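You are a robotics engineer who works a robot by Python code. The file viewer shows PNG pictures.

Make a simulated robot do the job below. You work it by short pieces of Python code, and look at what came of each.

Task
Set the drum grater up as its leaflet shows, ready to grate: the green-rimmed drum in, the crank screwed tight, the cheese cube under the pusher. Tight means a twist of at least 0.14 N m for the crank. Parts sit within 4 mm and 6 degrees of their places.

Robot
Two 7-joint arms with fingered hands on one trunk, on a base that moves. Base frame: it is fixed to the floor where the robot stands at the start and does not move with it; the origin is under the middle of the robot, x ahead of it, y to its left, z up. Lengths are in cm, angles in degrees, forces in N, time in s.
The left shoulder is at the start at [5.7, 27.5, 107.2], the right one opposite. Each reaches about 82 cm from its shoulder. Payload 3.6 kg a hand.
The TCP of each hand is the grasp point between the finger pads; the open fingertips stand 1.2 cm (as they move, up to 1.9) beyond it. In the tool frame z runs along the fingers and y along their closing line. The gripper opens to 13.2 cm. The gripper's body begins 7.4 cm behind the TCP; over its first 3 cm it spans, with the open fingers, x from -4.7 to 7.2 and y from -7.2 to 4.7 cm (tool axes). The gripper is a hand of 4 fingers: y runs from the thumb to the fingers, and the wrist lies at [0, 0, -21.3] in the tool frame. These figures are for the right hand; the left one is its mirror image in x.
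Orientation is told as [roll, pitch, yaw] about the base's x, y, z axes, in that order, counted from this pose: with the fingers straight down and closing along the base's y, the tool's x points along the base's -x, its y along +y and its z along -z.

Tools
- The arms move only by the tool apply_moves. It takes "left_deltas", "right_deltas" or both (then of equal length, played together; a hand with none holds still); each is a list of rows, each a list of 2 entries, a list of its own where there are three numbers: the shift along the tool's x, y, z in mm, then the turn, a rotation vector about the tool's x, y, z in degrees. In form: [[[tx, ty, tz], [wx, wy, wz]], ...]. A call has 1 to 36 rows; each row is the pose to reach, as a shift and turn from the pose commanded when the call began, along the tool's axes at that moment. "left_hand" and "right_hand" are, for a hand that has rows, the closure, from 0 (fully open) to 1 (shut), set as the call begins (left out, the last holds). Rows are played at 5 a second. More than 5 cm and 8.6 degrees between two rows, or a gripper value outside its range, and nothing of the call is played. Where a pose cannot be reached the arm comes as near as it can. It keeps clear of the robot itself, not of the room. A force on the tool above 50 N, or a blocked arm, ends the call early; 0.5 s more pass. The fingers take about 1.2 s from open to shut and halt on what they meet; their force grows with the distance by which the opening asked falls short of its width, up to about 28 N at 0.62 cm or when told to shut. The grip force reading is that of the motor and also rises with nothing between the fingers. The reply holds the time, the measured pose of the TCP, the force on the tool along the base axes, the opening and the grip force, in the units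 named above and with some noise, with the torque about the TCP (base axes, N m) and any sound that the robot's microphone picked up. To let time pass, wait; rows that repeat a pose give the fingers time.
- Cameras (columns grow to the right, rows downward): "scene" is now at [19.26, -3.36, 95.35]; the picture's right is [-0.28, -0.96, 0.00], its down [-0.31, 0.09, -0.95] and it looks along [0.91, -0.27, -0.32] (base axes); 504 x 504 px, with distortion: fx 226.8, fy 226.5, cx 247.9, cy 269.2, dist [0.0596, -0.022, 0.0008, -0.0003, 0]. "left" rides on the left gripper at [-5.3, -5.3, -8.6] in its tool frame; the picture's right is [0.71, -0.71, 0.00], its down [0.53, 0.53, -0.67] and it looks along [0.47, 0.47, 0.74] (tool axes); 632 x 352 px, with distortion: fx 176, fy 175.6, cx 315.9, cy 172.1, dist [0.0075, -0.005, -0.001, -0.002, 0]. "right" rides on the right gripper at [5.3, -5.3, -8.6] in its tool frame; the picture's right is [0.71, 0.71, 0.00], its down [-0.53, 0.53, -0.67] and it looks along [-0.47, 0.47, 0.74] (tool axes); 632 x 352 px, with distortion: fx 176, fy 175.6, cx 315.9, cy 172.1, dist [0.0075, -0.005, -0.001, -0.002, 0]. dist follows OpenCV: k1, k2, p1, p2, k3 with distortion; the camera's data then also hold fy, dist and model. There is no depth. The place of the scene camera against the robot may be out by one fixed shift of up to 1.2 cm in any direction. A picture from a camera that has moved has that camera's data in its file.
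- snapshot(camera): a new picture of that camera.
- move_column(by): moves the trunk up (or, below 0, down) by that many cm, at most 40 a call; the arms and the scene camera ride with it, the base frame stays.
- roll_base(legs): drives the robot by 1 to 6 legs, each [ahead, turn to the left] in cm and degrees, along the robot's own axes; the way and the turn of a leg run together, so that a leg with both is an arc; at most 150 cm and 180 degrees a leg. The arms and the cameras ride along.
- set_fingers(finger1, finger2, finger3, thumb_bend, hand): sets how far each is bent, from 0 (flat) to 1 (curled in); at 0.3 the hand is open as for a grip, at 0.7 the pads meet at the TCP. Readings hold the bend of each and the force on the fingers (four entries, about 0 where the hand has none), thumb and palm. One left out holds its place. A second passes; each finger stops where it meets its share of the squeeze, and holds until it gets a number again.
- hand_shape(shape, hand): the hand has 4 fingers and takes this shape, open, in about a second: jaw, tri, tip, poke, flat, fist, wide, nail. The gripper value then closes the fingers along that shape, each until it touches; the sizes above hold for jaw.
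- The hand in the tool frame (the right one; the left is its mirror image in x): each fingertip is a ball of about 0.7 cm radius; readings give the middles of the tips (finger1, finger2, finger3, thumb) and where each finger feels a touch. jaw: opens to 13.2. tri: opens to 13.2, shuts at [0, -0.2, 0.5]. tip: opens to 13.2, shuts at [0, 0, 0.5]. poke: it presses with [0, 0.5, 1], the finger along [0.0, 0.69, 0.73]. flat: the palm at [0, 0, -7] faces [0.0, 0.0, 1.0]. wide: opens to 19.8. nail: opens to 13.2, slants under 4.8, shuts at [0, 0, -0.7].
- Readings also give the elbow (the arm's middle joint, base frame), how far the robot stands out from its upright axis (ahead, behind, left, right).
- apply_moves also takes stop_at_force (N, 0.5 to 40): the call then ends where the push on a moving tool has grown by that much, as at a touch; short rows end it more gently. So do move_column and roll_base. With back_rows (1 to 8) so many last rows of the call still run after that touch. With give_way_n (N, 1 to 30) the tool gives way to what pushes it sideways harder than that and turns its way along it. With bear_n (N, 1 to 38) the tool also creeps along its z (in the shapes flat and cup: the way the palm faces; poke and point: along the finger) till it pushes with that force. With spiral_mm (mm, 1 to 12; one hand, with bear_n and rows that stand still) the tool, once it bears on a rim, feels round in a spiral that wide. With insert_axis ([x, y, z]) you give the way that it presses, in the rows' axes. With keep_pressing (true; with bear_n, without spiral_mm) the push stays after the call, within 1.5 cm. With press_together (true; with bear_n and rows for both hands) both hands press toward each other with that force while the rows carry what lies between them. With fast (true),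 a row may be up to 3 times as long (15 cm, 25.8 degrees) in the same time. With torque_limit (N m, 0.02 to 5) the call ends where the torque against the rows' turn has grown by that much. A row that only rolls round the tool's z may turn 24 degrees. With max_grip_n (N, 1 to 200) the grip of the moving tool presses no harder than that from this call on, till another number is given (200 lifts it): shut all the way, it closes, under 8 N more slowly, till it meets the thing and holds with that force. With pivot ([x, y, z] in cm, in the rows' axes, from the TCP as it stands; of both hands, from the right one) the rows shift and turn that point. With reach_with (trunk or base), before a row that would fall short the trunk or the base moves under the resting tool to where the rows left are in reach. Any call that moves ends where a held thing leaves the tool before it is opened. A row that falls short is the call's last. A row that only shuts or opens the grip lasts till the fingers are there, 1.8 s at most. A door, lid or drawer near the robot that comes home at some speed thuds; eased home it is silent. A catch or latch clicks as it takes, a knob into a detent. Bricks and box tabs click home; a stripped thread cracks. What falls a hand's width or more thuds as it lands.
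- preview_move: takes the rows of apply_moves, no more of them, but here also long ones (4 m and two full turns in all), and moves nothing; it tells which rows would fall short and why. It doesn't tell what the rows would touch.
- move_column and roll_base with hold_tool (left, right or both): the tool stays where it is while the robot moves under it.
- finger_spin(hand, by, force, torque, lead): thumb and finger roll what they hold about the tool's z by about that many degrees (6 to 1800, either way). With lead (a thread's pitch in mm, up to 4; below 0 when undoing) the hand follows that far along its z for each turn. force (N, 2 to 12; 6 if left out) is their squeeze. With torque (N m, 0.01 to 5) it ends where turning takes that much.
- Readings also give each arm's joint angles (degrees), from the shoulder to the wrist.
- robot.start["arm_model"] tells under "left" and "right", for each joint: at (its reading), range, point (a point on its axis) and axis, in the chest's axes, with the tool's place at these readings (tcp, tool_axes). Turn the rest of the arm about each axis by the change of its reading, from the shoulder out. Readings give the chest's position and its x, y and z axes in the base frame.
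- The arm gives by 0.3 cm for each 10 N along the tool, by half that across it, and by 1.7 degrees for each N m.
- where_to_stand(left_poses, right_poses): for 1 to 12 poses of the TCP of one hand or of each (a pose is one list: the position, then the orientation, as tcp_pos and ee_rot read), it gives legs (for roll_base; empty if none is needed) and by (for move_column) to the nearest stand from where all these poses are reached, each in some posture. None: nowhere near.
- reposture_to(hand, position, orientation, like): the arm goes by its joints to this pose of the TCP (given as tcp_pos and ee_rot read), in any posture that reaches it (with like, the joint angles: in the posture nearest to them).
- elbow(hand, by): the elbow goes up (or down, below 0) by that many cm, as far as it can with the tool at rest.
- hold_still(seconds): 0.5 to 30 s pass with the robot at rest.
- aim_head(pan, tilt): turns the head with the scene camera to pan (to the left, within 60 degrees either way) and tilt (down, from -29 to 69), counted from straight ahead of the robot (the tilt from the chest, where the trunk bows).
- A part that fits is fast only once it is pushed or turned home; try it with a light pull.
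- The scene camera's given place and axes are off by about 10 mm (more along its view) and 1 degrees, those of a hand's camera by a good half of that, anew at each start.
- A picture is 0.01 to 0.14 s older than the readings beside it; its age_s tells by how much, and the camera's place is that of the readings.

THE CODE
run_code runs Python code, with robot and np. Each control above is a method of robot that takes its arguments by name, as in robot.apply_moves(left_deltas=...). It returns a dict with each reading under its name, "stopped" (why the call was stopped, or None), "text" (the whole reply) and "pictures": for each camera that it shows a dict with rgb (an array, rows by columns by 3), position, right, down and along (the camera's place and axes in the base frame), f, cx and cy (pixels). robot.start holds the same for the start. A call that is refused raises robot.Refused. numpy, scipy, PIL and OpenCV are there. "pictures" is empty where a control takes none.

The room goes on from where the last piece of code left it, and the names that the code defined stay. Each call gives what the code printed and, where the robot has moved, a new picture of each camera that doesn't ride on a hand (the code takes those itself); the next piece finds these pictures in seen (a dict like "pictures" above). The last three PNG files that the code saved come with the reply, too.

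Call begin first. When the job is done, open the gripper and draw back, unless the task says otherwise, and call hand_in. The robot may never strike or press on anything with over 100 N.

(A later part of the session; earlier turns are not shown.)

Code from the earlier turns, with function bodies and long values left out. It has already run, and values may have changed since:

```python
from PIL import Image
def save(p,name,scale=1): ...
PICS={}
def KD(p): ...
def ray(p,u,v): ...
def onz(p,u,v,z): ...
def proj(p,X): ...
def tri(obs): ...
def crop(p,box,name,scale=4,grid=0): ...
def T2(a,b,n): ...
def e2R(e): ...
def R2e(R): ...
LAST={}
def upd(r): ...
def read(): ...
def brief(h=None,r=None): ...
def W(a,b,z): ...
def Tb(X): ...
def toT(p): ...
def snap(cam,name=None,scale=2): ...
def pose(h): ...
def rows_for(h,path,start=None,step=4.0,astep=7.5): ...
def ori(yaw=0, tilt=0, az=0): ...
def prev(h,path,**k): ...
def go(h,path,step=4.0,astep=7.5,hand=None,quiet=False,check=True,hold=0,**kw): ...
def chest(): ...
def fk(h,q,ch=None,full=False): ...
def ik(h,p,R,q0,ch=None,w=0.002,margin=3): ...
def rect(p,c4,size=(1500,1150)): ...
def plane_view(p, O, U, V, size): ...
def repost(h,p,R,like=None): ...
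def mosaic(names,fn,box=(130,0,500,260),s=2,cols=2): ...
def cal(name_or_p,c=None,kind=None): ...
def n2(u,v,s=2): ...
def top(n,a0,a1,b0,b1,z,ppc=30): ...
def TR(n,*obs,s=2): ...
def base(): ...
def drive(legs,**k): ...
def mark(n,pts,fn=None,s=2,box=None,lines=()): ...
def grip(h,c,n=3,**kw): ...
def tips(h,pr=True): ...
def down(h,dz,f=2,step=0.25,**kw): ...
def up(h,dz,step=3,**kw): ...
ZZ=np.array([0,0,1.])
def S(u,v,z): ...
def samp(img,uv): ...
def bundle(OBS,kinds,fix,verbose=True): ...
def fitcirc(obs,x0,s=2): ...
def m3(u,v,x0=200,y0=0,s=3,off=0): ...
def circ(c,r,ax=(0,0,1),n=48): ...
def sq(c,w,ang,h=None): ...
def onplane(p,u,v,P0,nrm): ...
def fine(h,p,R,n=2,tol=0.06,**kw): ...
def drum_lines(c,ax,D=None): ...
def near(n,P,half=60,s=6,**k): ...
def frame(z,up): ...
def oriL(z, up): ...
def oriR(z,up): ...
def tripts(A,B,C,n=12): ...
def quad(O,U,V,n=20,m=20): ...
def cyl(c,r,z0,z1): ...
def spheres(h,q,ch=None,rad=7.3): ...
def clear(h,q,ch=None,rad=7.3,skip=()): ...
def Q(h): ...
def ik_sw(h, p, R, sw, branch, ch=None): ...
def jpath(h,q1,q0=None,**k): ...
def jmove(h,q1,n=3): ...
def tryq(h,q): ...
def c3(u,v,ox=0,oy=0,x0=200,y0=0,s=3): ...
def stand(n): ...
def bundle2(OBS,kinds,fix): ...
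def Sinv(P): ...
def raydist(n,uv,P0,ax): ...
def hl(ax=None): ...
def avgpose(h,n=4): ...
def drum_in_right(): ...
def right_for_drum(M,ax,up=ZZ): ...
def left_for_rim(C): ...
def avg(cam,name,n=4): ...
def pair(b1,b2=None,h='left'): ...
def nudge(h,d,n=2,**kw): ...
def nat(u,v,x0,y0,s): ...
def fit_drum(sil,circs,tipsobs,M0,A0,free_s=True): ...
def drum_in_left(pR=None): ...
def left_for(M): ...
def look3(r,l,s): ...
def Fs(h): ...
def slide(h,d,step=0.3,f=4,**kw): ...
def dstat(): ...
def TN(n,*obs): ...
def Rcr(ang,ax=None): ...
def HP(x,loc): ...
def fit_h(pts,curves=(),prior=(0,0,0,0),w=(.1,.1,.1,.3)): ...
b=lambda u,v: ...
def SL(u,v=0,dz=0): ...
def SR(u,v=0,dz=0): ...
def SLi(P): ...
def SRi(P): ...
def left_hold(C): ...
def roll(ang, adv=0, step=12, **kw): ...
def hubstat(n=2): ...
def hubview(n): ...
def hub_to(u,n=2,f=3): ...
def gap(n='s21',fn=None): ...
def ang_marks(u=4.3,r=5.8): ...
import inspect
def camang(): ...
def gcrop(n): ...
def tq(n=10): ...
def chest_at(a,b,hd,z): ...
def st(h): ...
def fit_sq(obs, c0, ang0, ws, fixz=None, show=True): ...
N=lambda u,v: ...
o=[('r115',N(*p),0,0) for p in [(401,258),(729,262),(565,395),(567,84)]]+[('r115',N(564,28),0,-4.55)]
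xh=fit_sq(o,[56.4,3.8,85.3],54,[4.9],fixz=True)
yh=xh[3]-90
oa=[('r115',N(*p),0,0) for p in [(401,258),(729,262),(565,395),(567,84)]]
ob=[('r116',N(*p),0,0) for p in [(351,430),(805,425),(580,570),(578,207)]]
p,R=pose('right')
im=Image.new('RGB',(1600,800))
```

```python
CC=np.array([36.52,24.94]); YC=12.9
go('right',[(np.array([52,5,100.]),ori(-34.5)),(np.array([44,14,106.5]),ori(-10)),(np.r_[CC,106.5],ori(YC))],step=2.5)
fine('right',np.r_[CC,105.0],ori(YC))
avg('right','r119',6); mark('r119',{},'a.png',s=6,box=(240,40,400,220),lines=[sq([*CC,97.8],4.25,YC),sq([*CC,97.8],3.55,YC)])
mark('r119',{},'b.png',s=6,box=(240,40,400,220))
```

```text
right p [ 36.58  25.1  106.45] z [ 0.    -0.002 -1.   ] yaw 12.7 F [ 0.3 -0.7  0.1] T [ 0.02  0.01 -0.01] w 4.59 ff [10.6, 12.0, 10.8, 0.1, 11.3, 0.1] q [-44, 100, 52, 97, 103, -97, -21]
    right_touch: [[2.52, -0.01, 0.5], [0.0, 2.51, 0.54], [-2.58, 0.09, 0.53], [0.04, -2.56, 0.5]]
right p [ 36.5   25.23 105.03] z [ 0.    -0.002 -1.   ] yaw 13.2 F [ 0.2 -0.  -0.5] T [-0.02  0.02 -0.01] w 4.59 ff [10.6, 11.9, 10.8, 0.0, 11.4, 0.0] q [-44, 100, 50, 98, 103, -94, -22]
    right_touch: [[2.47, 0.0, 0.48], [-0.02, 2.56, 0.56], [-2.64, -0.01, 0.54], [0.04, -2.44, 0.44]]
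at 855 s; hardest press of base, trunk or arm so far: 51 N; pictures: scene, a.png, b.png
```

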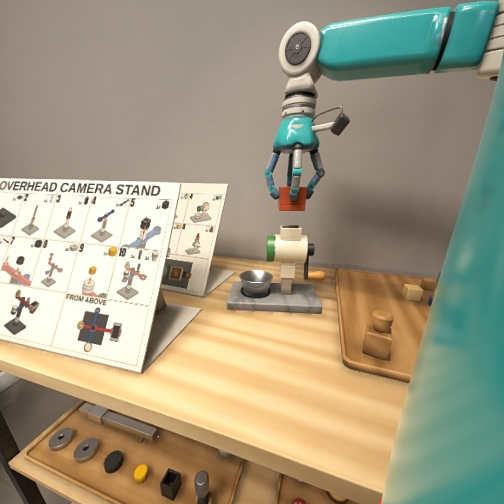

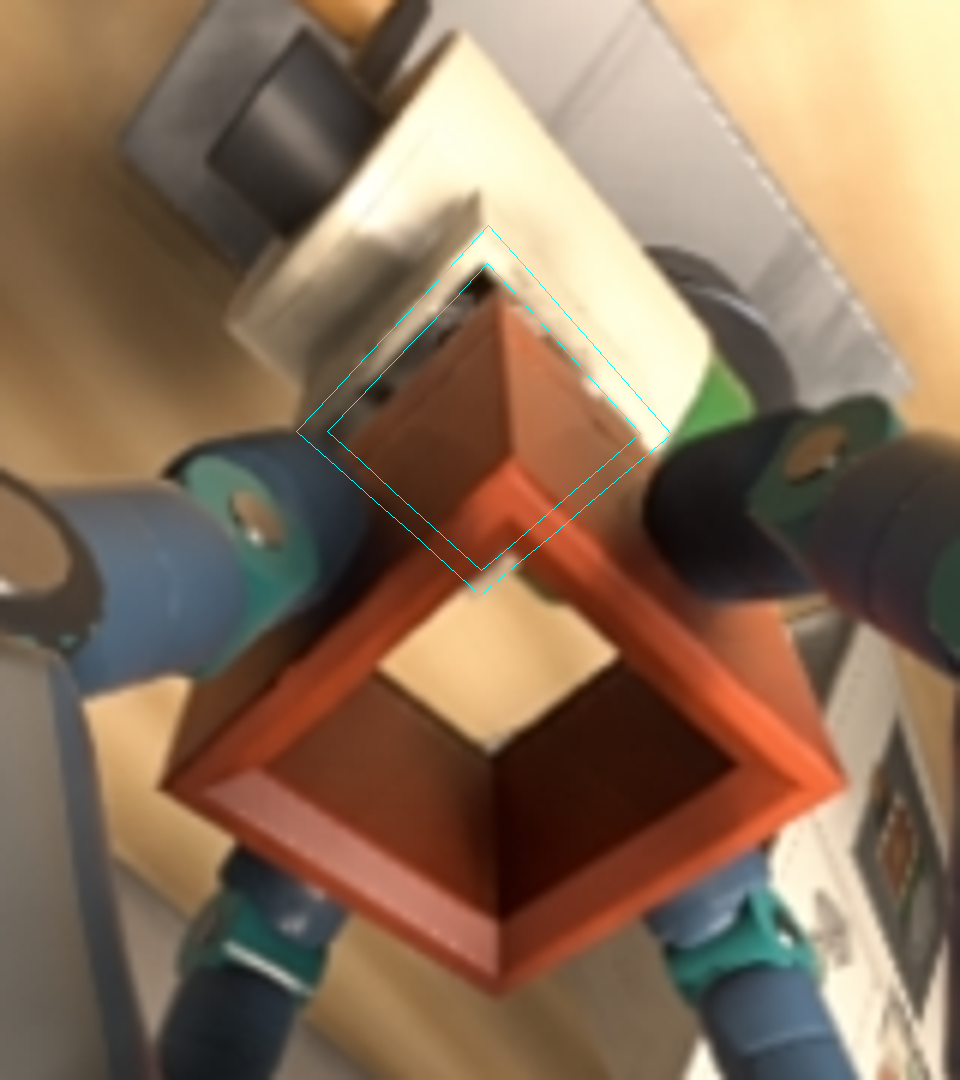

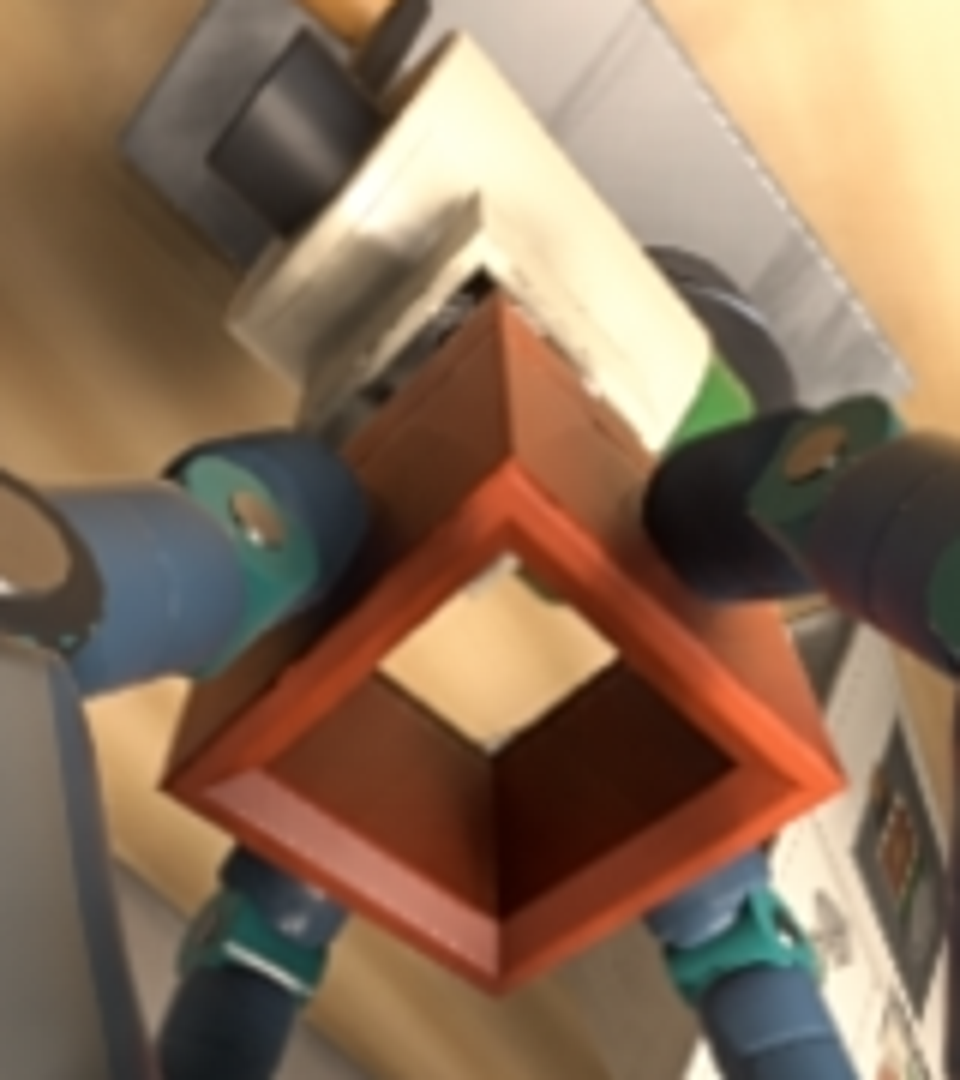

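```python
N6=lambda u,v:np.array(nat(u,v,240,40,6))
p,R=avgpose('right',3); print(p)
def hop_fit(n,pz,show=True):
    ob=[(n,N6(*q),0,0) for q in [(160,787),(848,782),(499,997),(513,457)]]
    out=[]
    for H in (4.25,4.5):
        out.append(fit_sq(ob+[(n,N6(498,288),0,-H)],[*CC,pz-3.45+H],YC,[5.0],fixz=True,show=show))
    return out
hop_fit('r119',p[2])
oc=[('r119',N6(483,266),1,0),('r119',N6(484,228),0,0),('r119',N6(478,598),0,0)]
def on_plane_center(n,uv,w,z,ang,c0):
    P=onz(cal(n),*uv,z); a=np.radians(ang); e1=np.array([np.cos(a),np.sin(a),0]); e2=np.array([-np.sin(a),np.cos(a),0])
    cs=[P-w/2*(i*e1+j*e2) for i,j in ((1,1),(1,-1),(-1,-1),(-1,1))]
    return min(cs,key=lambda c:np.linalg.norm(c[:2]-c0)).round(2)
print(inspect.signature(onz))
print('chute from inner near',on_plane_center('r119',N6(483,266),3.55,97.8,YC,CC),'outer near',on_plane_center('r119',N6(484,228),4.25,97.8,YC,CC),'outer far',on_plane_center('r119',N6(478,598),4.25,97.8,YC,CC))
print('hopper bottom from near',on_plane_center('r119',N6(498,288),5.0,p[2]-3.45,YC,CC))
avg('scene','s119',6); mark('s119',{},'a.png',s=10,box=(255,170,335,270),lines=[sq([*CC,97.8],4.25,YC),sq([*p[:2],p[2]-3.45],5,YC)])
```

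```text
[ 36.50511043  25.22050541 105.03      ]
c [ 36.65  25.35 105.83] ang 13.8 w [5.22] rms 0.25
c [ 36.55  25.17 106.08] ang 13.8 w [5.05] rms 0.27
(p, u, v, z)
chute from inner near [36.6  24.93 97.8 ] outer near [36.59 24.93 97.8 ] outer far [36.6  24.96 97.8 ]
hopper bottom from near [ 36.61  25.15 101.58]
at 856 s; hardest press of base, trunk or arm so far: 51 N; pictures: scene, a.png
```

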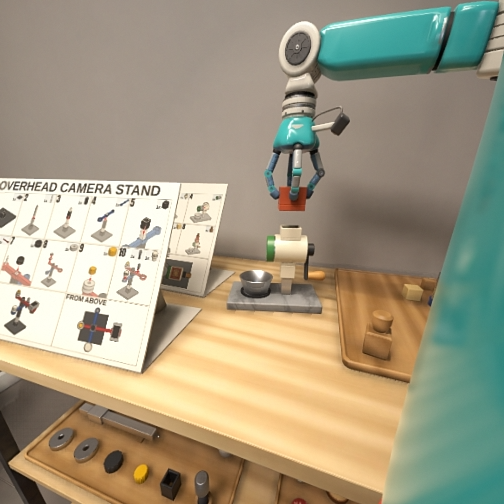

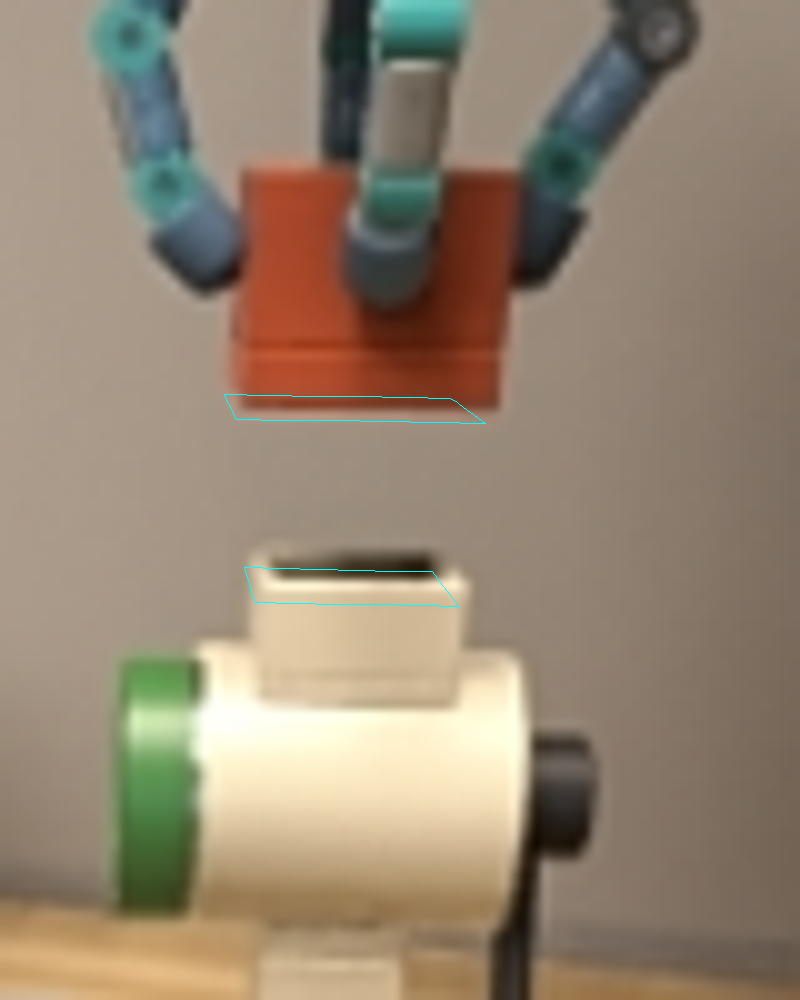

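```python
PT=np.array([36.53,25.0]); YT=12.3
go('right',[(np.r_[PT,103.0],ori(YT))],step=0.5,hold=1)
go('right',[(np.r_[PT,101.9],ori(YT))],step=0.3,stop_at_force=2.5)
def hopview(k):
    p,R=avgpose('right',2); print('TCP',p.round(2))
    avg('right','r%d'%k,6); avg('scene','s%d'%k,8)
    im=Image.new('RGB',(1800,900))
    im.paste(mark('r%d'%k,{},None,s=10,box=(278,95,368,185),lines=[sq([36.6,24.94,97.8],4.25,YC),sq([36.6,24.94,97.8],3.55,YC)]),(0,0))
    im.paste(mark('s%d'%k,{},None,s=18,box=(267,195,317,245)),(900,0)); im.save('a.png')
hopview(120)
```

```text
right p [ 36.35  24.93 102.97] z [ 0.001 -0.003 -1.   ] yaw 12.2 F [ 0.2  0.7 -0.1] T [-0.01  0.02 -0.01] w 4.59 ff [10.6, 12.1, 10.9, 0.1, 12.3, 0.1] q [-45, 99, 48, 99, 102, -91, -20]
    right_touch: [[2.5, -0.03, 0.53], [0.01, 2.62, 0.49], [-2.61, 0.0, 0.52], [0.04, -2.52, 0.51]]
right p [ 36.64  24.97 101.82] z [-0.006  0.004 -1.   ] yaw 12.2 F [ 0.5 -0.4 -1.3] T [ 0.01  0.   -0.02] w 4.59 ff [10.6, 12.1, 10.8, 0.1, 12.3, 0.0] q [-45, 99, 46, 99, 102, -88, -21]
    right_touch: [[2.5, -0.04, 0.51], [-0.03, 2.58, 0.49], [-2.56, 0.01, 0.51], [-0.03, -2.48, 0.59]]
TCP [ 36.65  24.98 101.84]
at 860 s; hardest press of base, trunk or arm so far: 51 N; pictures: scene, a.png
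```

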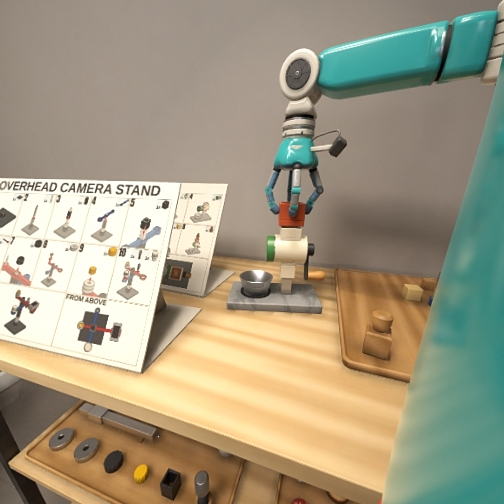

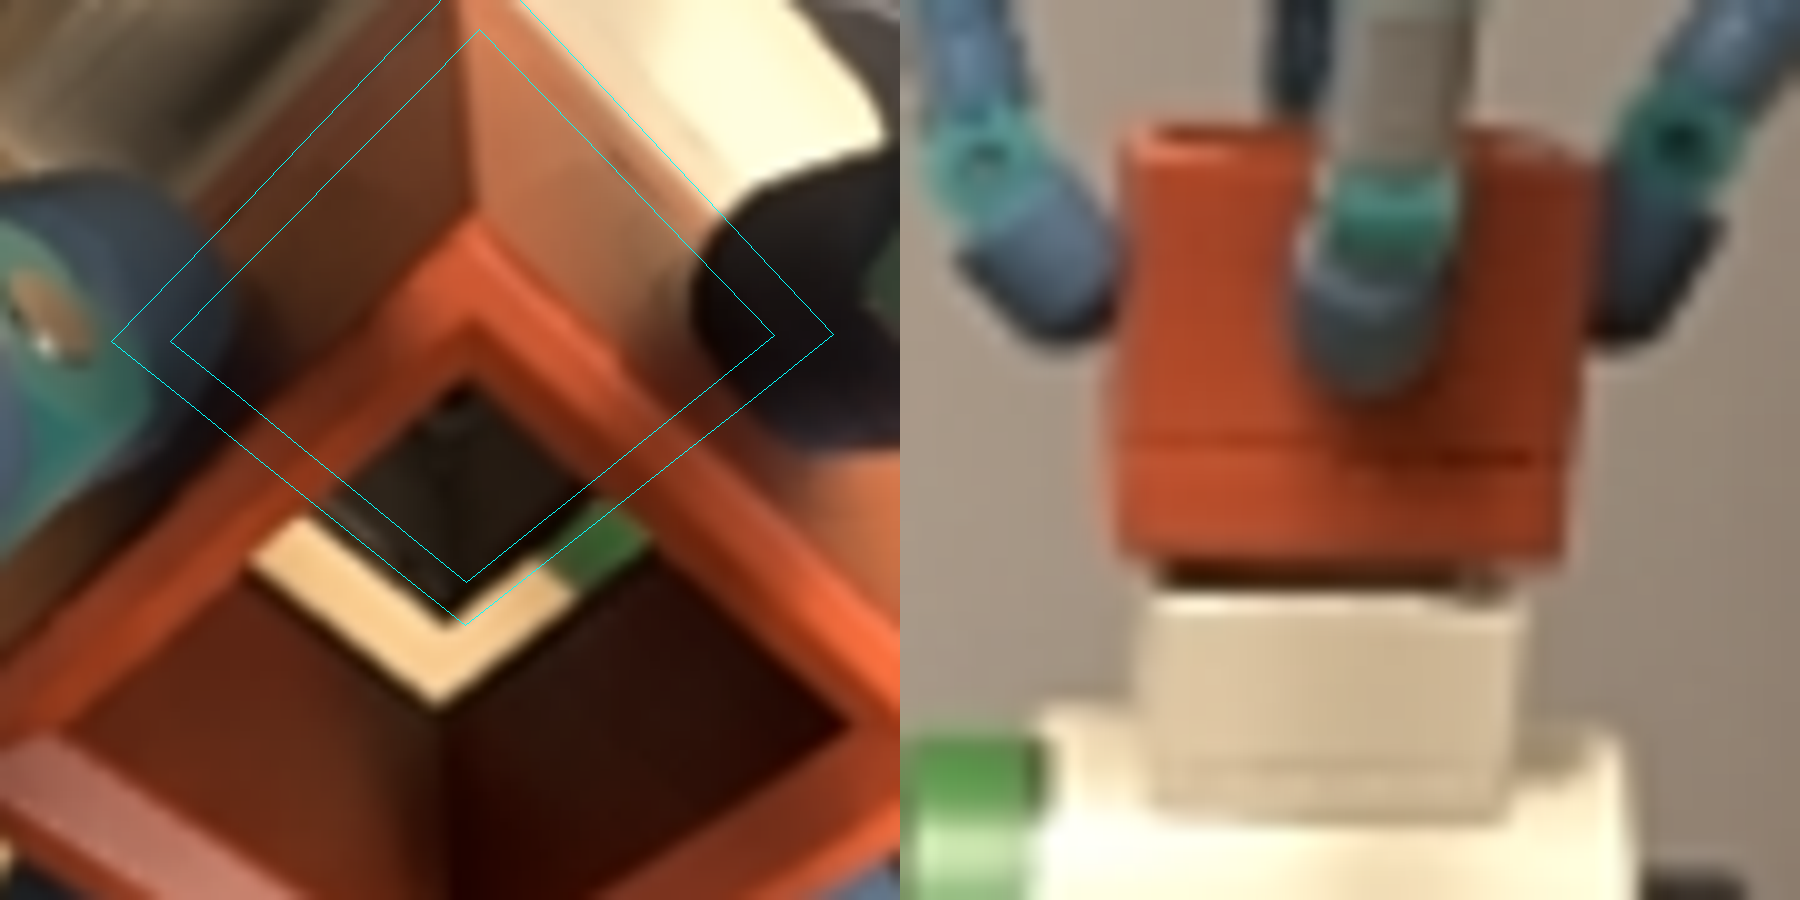

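```python
N10=lambda u,v:np.array(nat(u,v,278,95,10))
p,R=pose('right')
hop_fit('r120',p[2])
print('hopper bottom from near',on_plane_center('r120',N6(498,288),5.0,p[2]-3.45,YC,CC))
for w in (4.35,4.45): print('hopper skirt far inner',w,on_plane_center('r120',N10(437,712),w,p[2]-3.45,YC,CC))
print('chute far outer',on_plane_center('r120',N10(447,628),4.25,97.8,YC,CC))
print(cal('r120')['right'],cal('r120')['position'])
im=PICS['s120']['rgb']
for y in (222,224,226,229,231,233): print(y,np.round(im[y,275:308,2]).astype(int).tolist())
```

```text
c [ 37.    25.12 102.64] ang 12.8 w [5.24] rms 0.23
c [ 36.9   24.94 102.89] ang 12.8 w [5.07] rms 0.28
hopper bottom from near [36.89 24.95 98.39]
hopper skirt far inner 4.35 [37.1  25.22 98.39]
hopper skirt far inner 4.45 [37.07 25.16 98.39]
chute far outer [36.77 24.87 97.8 ]
[-0.84062784  0.54161139 -0.00139087] [ 33.31086886  18.49957145 111.08705021]
222 [132, 131, 124, 104, 61, 46, 46, 44, 43, 43, 42, 42, 41, 40, 36, 34, 30, 29, 25, 21, 20, 19, 21, 21, 23, 28, 30, 30, 39, 100, 121, 121, 120]
224 [133, 132, 128, 115, 61, 52, 52, 51, 50, 50, 50, 49, 49, 47, 43, 40, 36, 35, 32, 30, 29, 29, 29, 29, 29, 32, 33, 33, 42, 115, 120, 120, 120]
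226 [134, 134, 132, 130, 114, 97, 50, 10, 5, 7, 10, 14, 16, 18, 18, 18, 20, 22, 22, 22, 21, 21, 23, 38, 42, 65, 74, 76, 88, 120, 119, 120, 120]
229 [133, 132, 132, 129, 128, 142, 160, 170, 168, 168, 167, 166, 164, 160, 157, 156, 156, 154, 155, 155, 159, 160, 164, 167, 170, 173, 153, 116, 116, 118, 119, 119, 119]
231 [131, 132, 131, 127, 130, 151, 160, 164, 162, 162, 161, 160, 158, 154, 151, 149, 148, 147, 146, 146, 146, 148, 148, 150, 152, 157, 132, 113, 118, 119, 119, 118, 118]
233 [126, 124, 123, 120, 126, 152, 162, 164, 162, 162, 161, 160, 158, 155, 152, 149, 148, 147, 146, 146, 146, 148, 149, 150, 153, 158, 124, 113, 117, 118, 118, 117, 117]
at 860 s; hardest press of base, trunk or arm so far: 51 N; pictures: none, as the robot has not moved
```

```python
def rel(h,pts,**kw):
    p,R=pose(h); rows=[[(R.T@np.array(d,float)*10).tolist(),[0,0,0]] for d in pts]
    r=upd(robot.apply_moves(**{h+'_deltas':rows},**kw)); st(h); return r
d0=np.array([-0.12,-0.04,0])
r=rel('right',[d0,d0]+[d0-ZZ*0.1*i for i in range(1,21)],stop_at_force=2.5)
read(); st('right')
hopview(121)
```

```text
right p [ 36.47  24.85 100.22] z [-0.005  0.004 -1.   ] yaw 12.2 F [-0.1  0.2  2.3] T [-0.02  0.01  0.  ] w 4.55 ff [10.7, 11.3, 11.2, 0.0, 11.9, 0.0] q [-46, 99, 43, 100, 101, -86, -21]
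    right_touch: [[2.51, 0.02, 0.45], [0.06, 2.64, 0.48], [-2.56, -0.03, 0.42], [-0.01, -2.52, 0.56]]
    stopped in row 21 (right hand): the force on the tool changed by as much as was asked; the commanded pose now lies on the row's line, as far along as the tool got
right p [ 36.49  24.89 100.21] z [-0.005  0.004 -1.   ] yaw 12.2 F [ 0.5 -0.1  2.3] T [-0.02  0.   -0.01] w 4.57 ff [11.1, 12.1, 11.2, 0.0, 12.6, 0.0] q [-46, 99, 43, 100, 101, -86, -21]
    right_touch: [[2.52, 0.0, 0.47], [0.01, 2.62, 0.53], [-2.6, -0.03, 0.55], [0.0, -2.55, 0.43]]
TCP [ 36.49  24.9  100.22]
at 867 s; hardest press of base, trunk or arm so far: 51 N; pictures: scene, a.png
```

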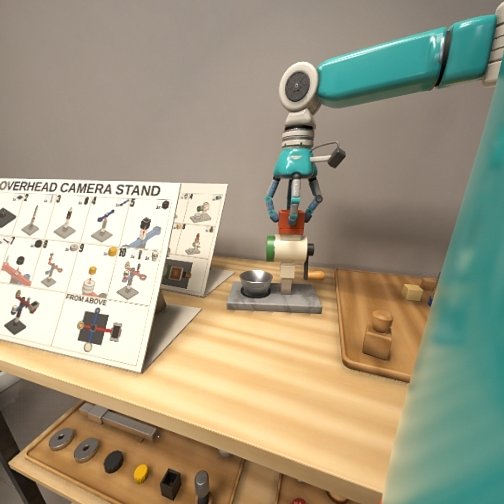

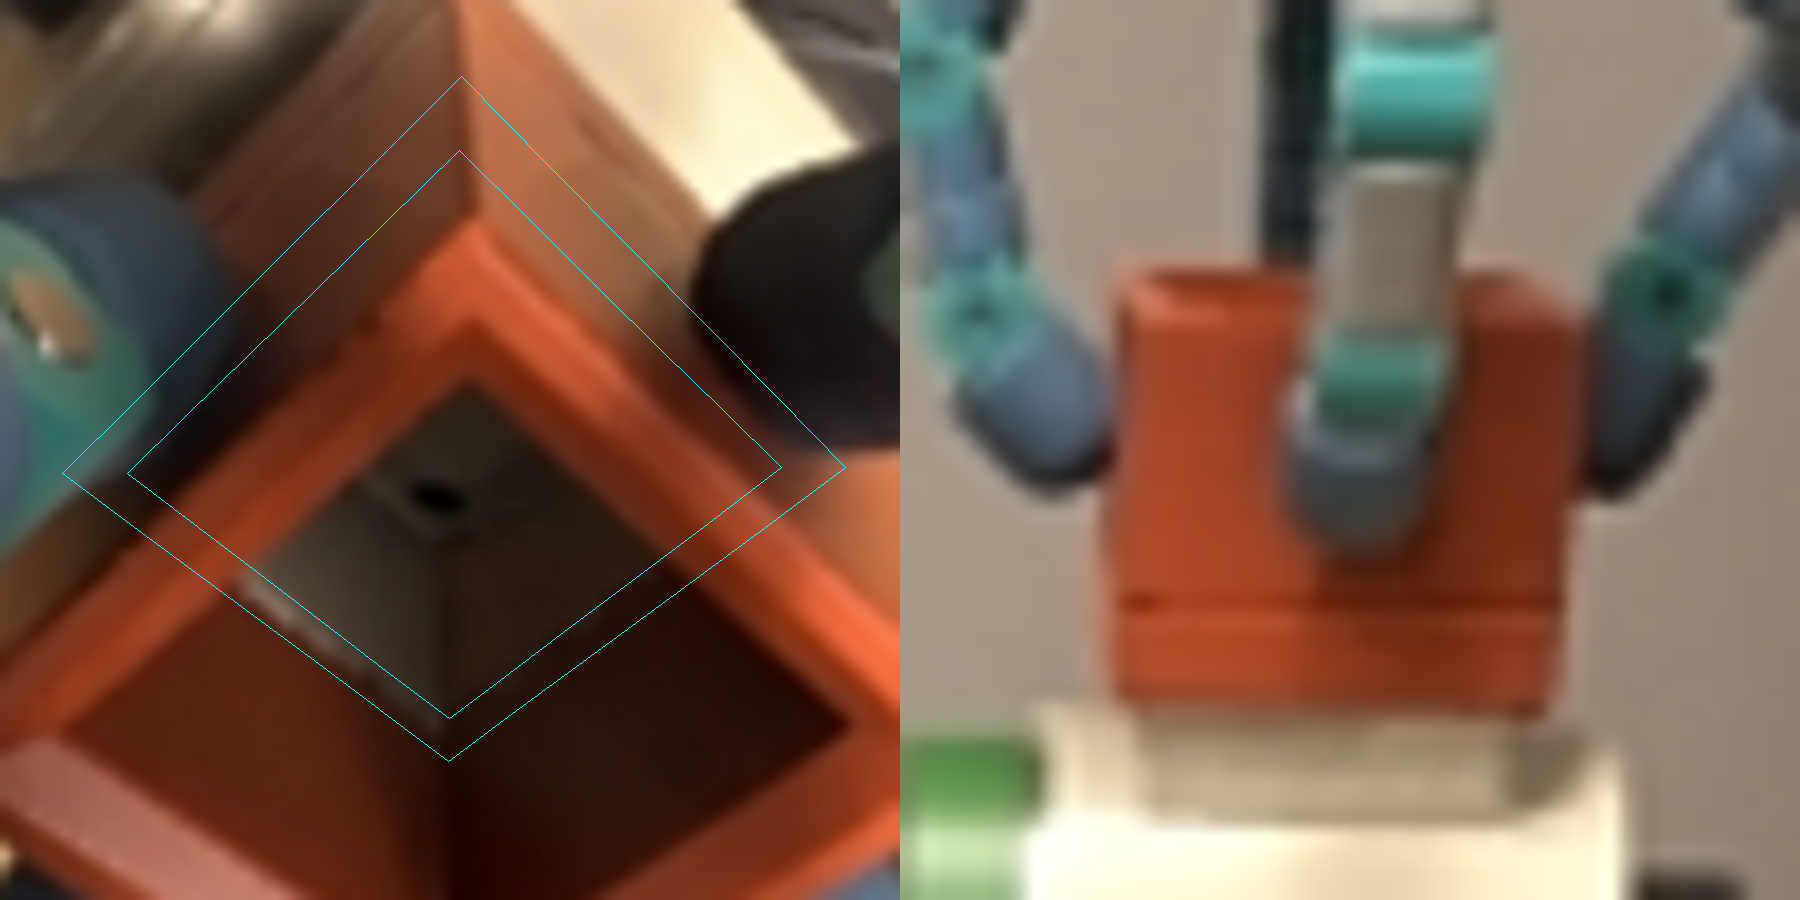

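```python
r=rel('right',[-ZZ*0.06*i for i in range(1,8)],stop_at_force=4); read(); st('right')
r=rel('right',[ZZ*0.07,ZZ*0.14]); read(); st('right')
grip('right',0.5,n=5)
up('right',4.5,step=0.75,stop_at_force=3); 
fine('right',np.r_[CC,105.5],ori(YC),n=1)
avg('right','r122',6); avg('scene','s122',6)
mark('r122',{},'a.png',s=6,box=(240,40,400,220),lines=[sq([36.57,24.92,101.27],5.05,YC)])
mark('s122',{},'b.png',s=8,box=(220,185,340,320))
```

```text
right p [ 36.49  24.9  100.21] z [-0.006  0.004 -1.   ] yaw 12.2 F [ 0.8 -0.5  2.2] T [-0.03  0.04 -0.04] w 4.57 ff [11.0, 12.2, 11.2, 0.1, 12.5, 0.1] q [-46, 99, 43, 100, 101, -86, -21]
    right_touch: [[2.5, -0.07, 0.52], [-0.03, 2.64, 0.52], [-2.59, -0.01, 0.52], [-0.05, -2.5, 0.55]]
    stopped in row 6 (right hand): the force on the tool changed by as much as was asked; the commanded pose now lies on the row's line, as far along as the tool got
right p [ 36.49  24.9  100.22] z [-0.005  0.004 -1.   ] yaw 12.2 F [ 0.3 -0.8  2.2] T [-0.04  0.03 -0.01] w 4.57 ff [10.9, 12.0, 11.3, 0.0, 12.6, 0.1] q [-46, 99, 43, 100, 101, -86, -21]
    right_touch: [[2.52, 0.01, 0.49], [0.09, 2.61, 0.54], [-2.58, -0.03, 0.57], [-0.04, -2.47, 0.48]]
right p [ 36.5   24.86 100.24] z [-0.006  0.004 -1.   ] yaw 12.2 F [-0.5  0.3 -0.6] T [ 0.   -0.05  0.02] w 4.57 ff [10.9, 12.2, 11.2, 0.0, 12.2, 0.1] q [-46, 99, 43, 100, 101, -86, -21]
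    right_touch: [[2.46, 0.02, 0.49], [0.04, 2.54, 0.47], [-2.58, 0.0, 0.44], [0.04, -2.53, 0.49]]
right p [ 36.5   24.87 100.24] z [-0.006  0.004 -1.   ] yaw 12.2 F [ 0.3  0.  -0.4] T [-0.01  0.01 -0.04] w 4.57 ff [11.1, 12.1, 11.2, 0.1, 12.2, 0.0] q [-46, 99, 43, 100, 101, -86, -21]
    right_touch: [[2.49, 0.05, 0.51], [0.01, 2.62, 0.5], [-2.61, -0.01, 0.47], [0.0, -2.49, 0.52]]
right p [ 36.5   24.87 100.26] z [-0.005  0.004 -1.   ] yaw 12.2 F [0.1 0.  0.1] T [-0.04 -0.02  0.02] w 6.51 ff [0.1, 0.1, 0.0, 0.0, 0.0, 0.0] q [-46, 99, 43, 100, 101, -86, -21]
right p [ 36.62  24.95 104.75] z [-0.006  0.004 -1.   ] yaw 12.2 F [-0.1 -0.1  0.4] T [-0.05  0.    0.01] w 6.51 ff [0.0, 0.0, 0.0, 0.0, 0.1, 0.1] q [-42, 99, 49, 98, 102, -94, -21]
right p [ 36.54  25.06 105.62] z [ 0.008 -0.002 -1.   ] yaw 12.7 F [ 0.4 -0.4  0.2] T [0.   0.   0.06] w 6.51 ff [0.1, 0.0, 0.1, 0.0, 0.1, 0.0] q [-42, 99, 50, 98, 102, -96, -21]
at 876 s; hardest press of base, trunk or arm so far: 51 N; pictures: scene, a.png, b.png
```

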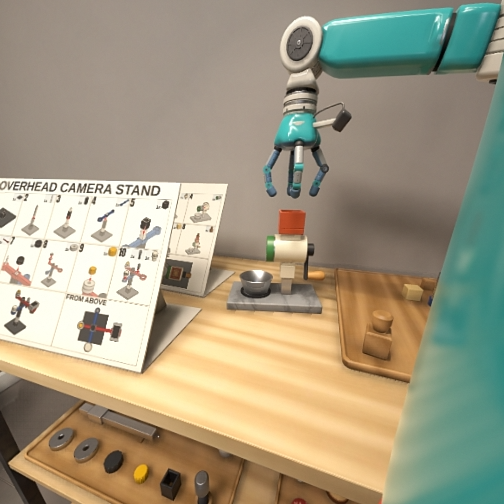

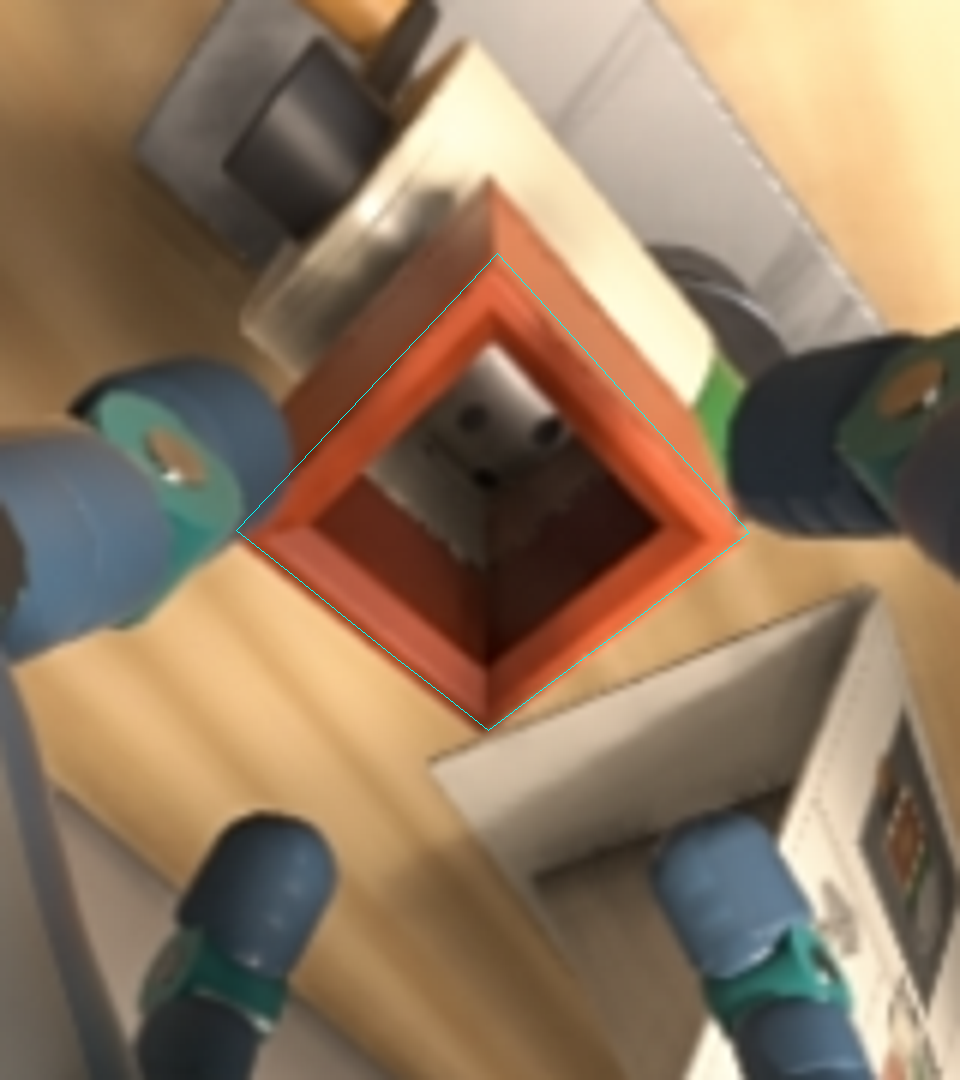

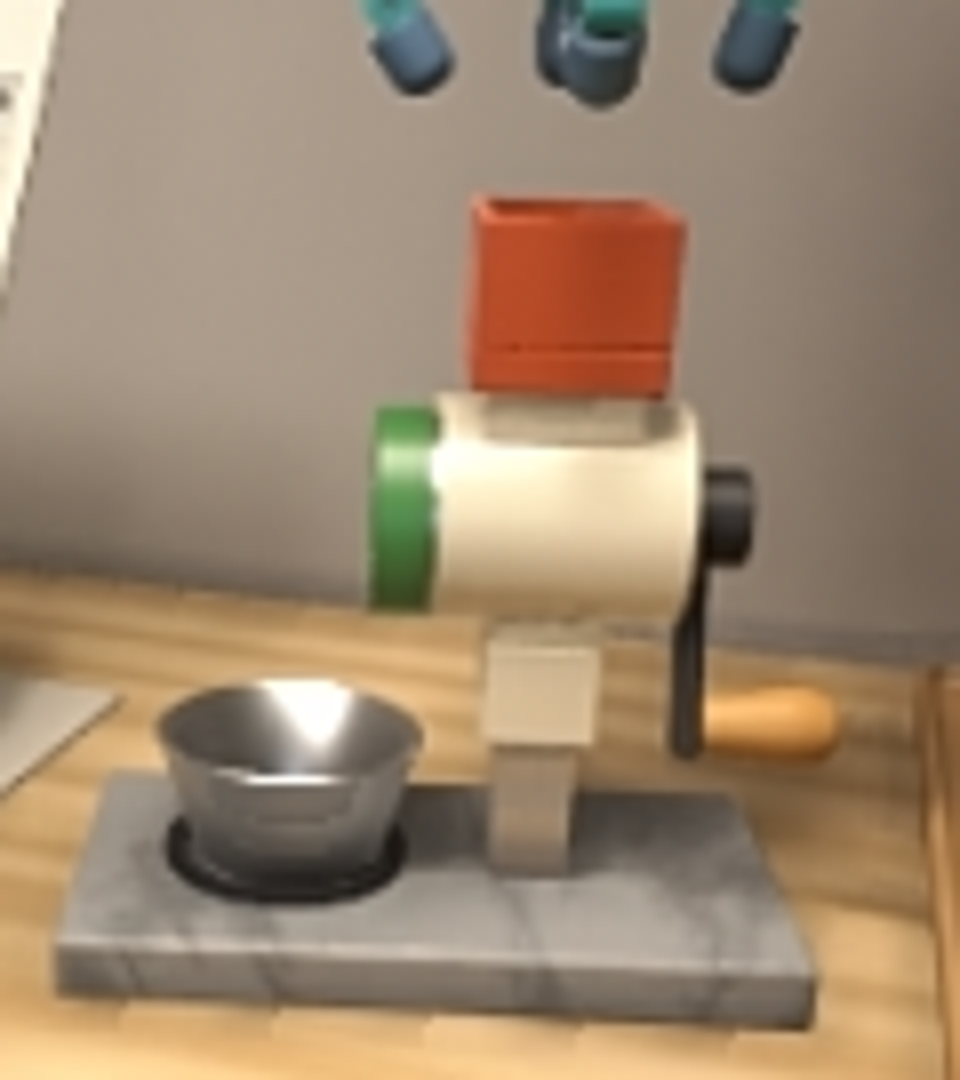

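```python
x=fit_sq([('r122',N6(*q),0,0) for q in [(237,537),(743,535),(486,738),(497,255)]],[*CC,101.27],YC,[5.05],fixz=True)
go('right',[(np.r_[CC,108],ori(YC)),(np.array([44,8,105.]),ori(-40)),(np.array([46.2,-3.9,97.]),ori(-75))],step=3)
fine('right',np.array([46.2,-3.9,93.]),ori(-75),n=1)
avg('right','r123',6)
BD=np.array([43.5,-9.7])
Lc=lambda:[sq([46.2,-3.9,83.75],3,4),sq([46.2,-3.9,80.75],3,4),circ(np.r_[BD,80.75],3.05,ZZ),circ(np.r_[BD,88.6],2.65,ZZ)]
mark('r123',{'tip':np.r_[BD,90.45]},'a.png',s=5,box=(200,20,420,240),lines=Lc())
```

```text
c [ 36.63  24.96 101.27] ang 12.9 w [5.06] rms 0.40
right p [46.07 -4.14 96.72] z [-0.003  0.003 -1.   ] yaw -75.1 F [-0.6  0.1  0.6] T [-0.    0.04  0.  ] w 6.51 ff [0.1, 0.0, 0.1, 0.0, 0.0, 0.0] q [-52, 60, 68, 88, 77, -105, 20]
right p [46.19 -3.77 93.04] z [-0.001  0.003 -1.   ] yaw -75.0 F [ 0.1 -0.1  0.1] T [-0.01 -0.01  0.02] w 6.51 ff [0.0, 0.0, 0.1, 0.0, 0.0, 0.0] q [-50, 58, 62, 88, 74, -101, 20]
at 880 s; hardest press of base, trunk or arm so far: 51 N; pictures: scene, a.png
```

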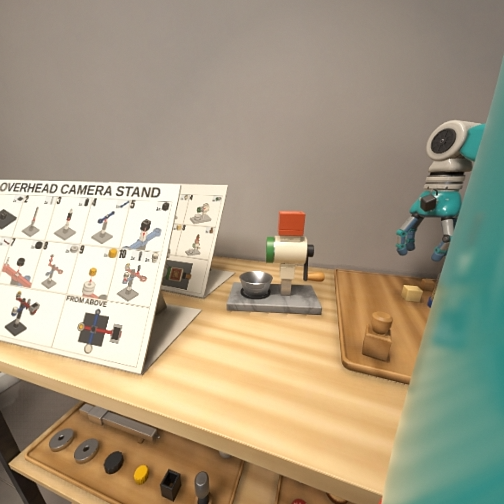

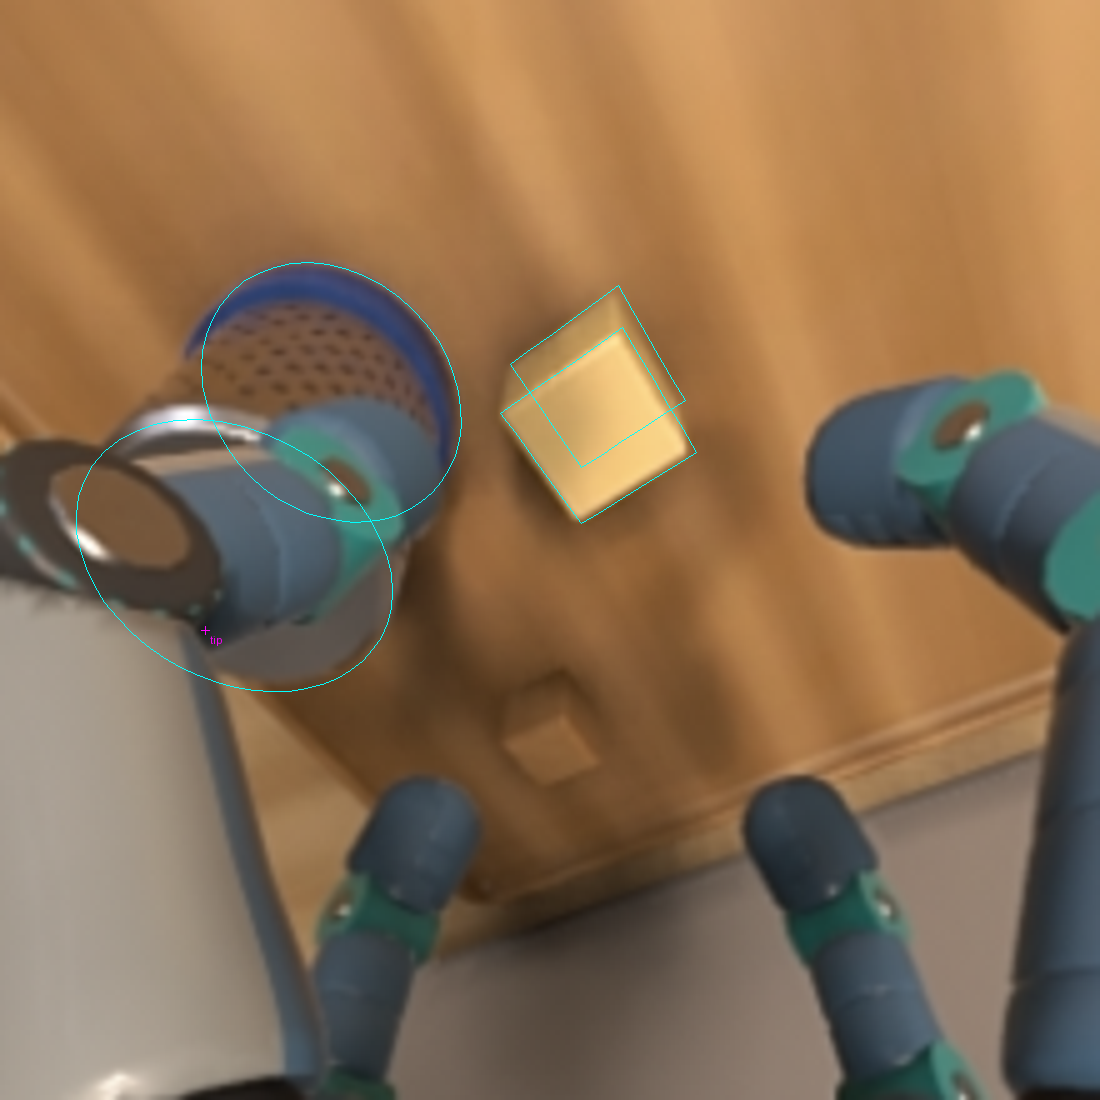

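```python
N5=lambda u,v:np.array(nat(u,v,200,20,5))
xq=fit_sq([('r123',N5(*q),0,0) for q in [(501,412),(619,329),(696,453),(580,523)]]+[('r123',N5(618,287),0,-3)],[46.2,-3.9,83.75],4,[3.0],fixz=True)
grip('right',0.66,n=3)
go('right',[(np.r_[xq[:2],87],ori(-75))],step=0.5,stop_at_force=2)
avg('right','r124',5)
mark('r124',{'tip':np.r_[BD,90.45]},'a.png',s=4,box=(150,20,430,260),lines=[sq(xq[:3],xq[4],xq[3])])
```

```text
c [46.19 -3.93 83.75] ang 3.9 w [2.97] rms 0.18
right p [46.19 -3.77 93.05] z [-0.001  0.003 -1.   ] yaw -75.0 F [-0.   0.2  0.1] T [0.01 0.   0.02] w 4.41 ff [0.0, 0.0, 0.0, 0.0, 0.0, 0.0] q [-50, 58, 62, 88, 74, -101, 20]
right p [46.27 -3.97 87.11] z [-0.    -0.006 -1.   ] yaw -75.1 F [-0.2 -0.3 -0.5] T [0. 0. 0.] w 4.46 ff [0.0, 0.0, 0.0, 0.1, 0.0, 0.1] q [-47, 55, 54, 86, 71, -94, 19]
at 885 s; hardest press of base, trunk or arm so far: 51 N; pictures: scene, a.png
```

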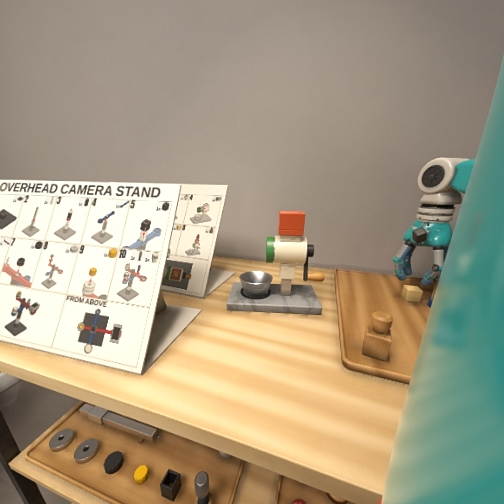

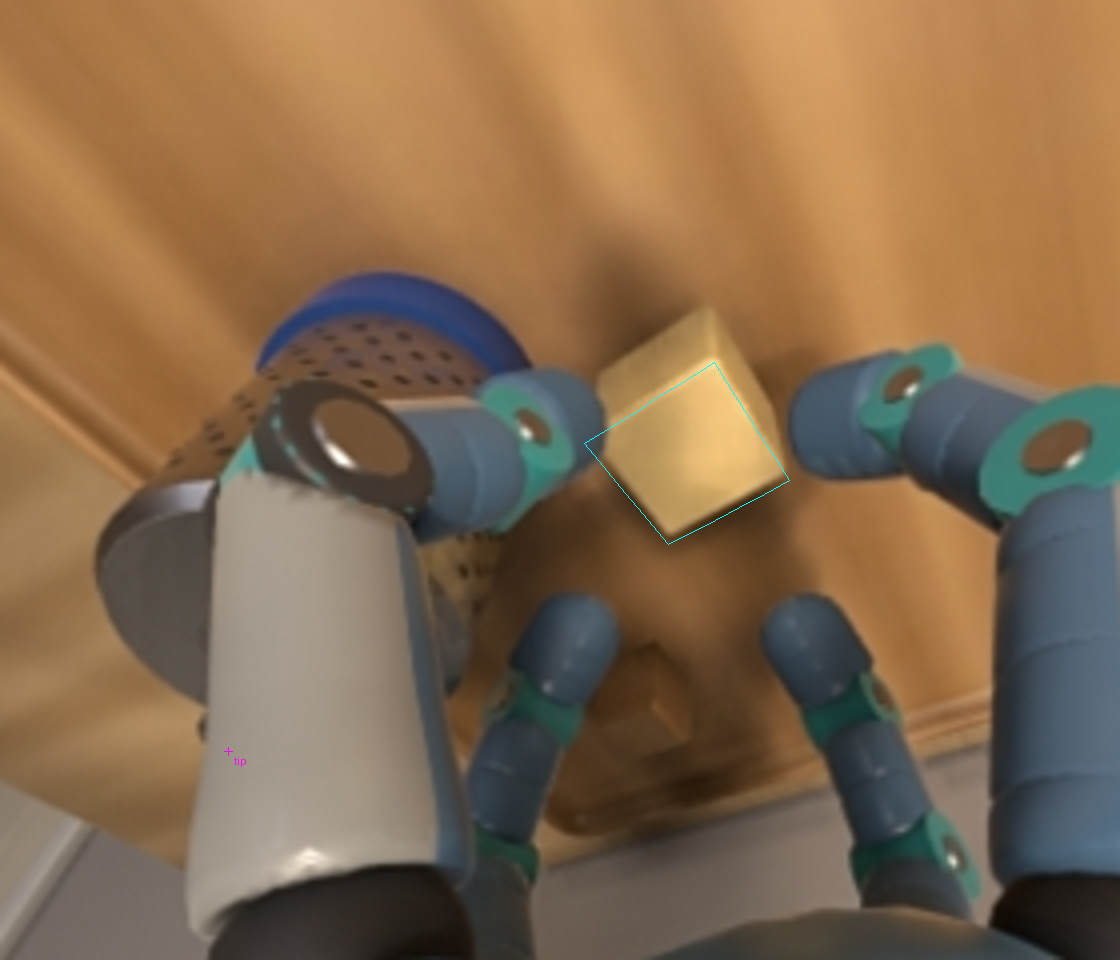

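```python
r=go('right',[(np.r_[46.17,-3.9,83.4],ori(-75))],step=0.3,stop_at_force=1.8)
avg('right','r125',5)
if not r['stopped']:
    grip('right',1.0,n=6,max_grip_n=4)
    grip('right',1.0,n=2,max_grip_n=5)
    pgc=avgpose('right',2)[0]; avg('right','r126',5)
    up('right',1.0,step=0.25); up('right',9,step=1.0,stop_at_force=3)
    avg('right','r127',5)
    im=Image.new('RGB',(1800,800))
    for i,n in enumerate(['r125','r126','r127']): im.paste(mark(n,{},None,s=3,box=(200,20,400,260)),(600*i,0))
    im.save('a.png')
```

```text
right p [46.11 -3.94 83.23] z [-0.002  0.001 -1.   ] yaw -75.0 F [0.  0.5 0.8] T [-0.    0.01  0.03] w 4.46 ff [0.0, 0.0, 0.1, 0.0, 0.0, 0.0] q [-44, 53, 50, 83, 68, -90, 17]
right p [46.12 -3.93 83.23] z [-0.002  0.001 -1.   ] yaw -75.0 F [-0.1 -0.1  0.1] T [ 0.01 -0.01  0.02] w 2.75 ff [3.7, 3.2, 3.8, 0.1, 3.6, 0.1] q [-44, 53, 50, 83, 68, -90, 17]
    right_touch: [[1.63, -0.08, 0.51], [0.12, 1.54, 0.51], [-1.55, 0.08, 0.48], [-0.11, -1.48, 0.46]]
right p [46.12 -3.93 83.23] z [-0.002  0.001 -1.   ] yaw -75.0 F [ 0.1 -0.1  0. ] T [ 0.01 -0.05  0.  ] w 2.75 ff [4.1, 3.8, 4.6, 0.0, 3.8, 0.0] q [-44, 53, 50, 83, 68, -90, 17]
    right_touch: [[1.64, -0.1, 0.48], [0.11, 1.66, 0.56], [-1.51, 0.1, 0.5], [-0.16, -1.51, 0.51]]
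right p [46.28 -3.88 84.18] z [-0.002  0.001 -1.   ] yaw -74.9 F [-0.9  0.8  0.1] T [-0.02 -0.03  0.04] w 2.73 ff [4.4, 4.2, 4.7, 0.0, 4.0, 0.0] q [-45, 54, 51, 84, 69, -91, 18]
    right_touch: [[1.52, -0.13, 0.52], [0.11, 1.66, 0.45], [-1.47, 0.07, 0.48], [-0.14, -1.49, 0.53]]
right p [46.1  -3.86 93.25] z [-0.002  0.001 -1.   ] yaw -74.9 F [0.  0.3 0. ] T [-0.03  0.01 -0.01] w 2.77 ff [3.9, 4.4, 4.5, 0.1, 4.1, 0.0] q [-51, 58, 62, 88, 75, -100, 20]
    right_touch: [[1.5, -0.11, 0.52], [0.13, 1.62, 0.45], [-1.29, 0.07, 0.49], [-0.12, -1.48, 0.49]]
at 897 s; hardest press of base, trunk or arm so far: 51 N; pictures: scene, a.png
```

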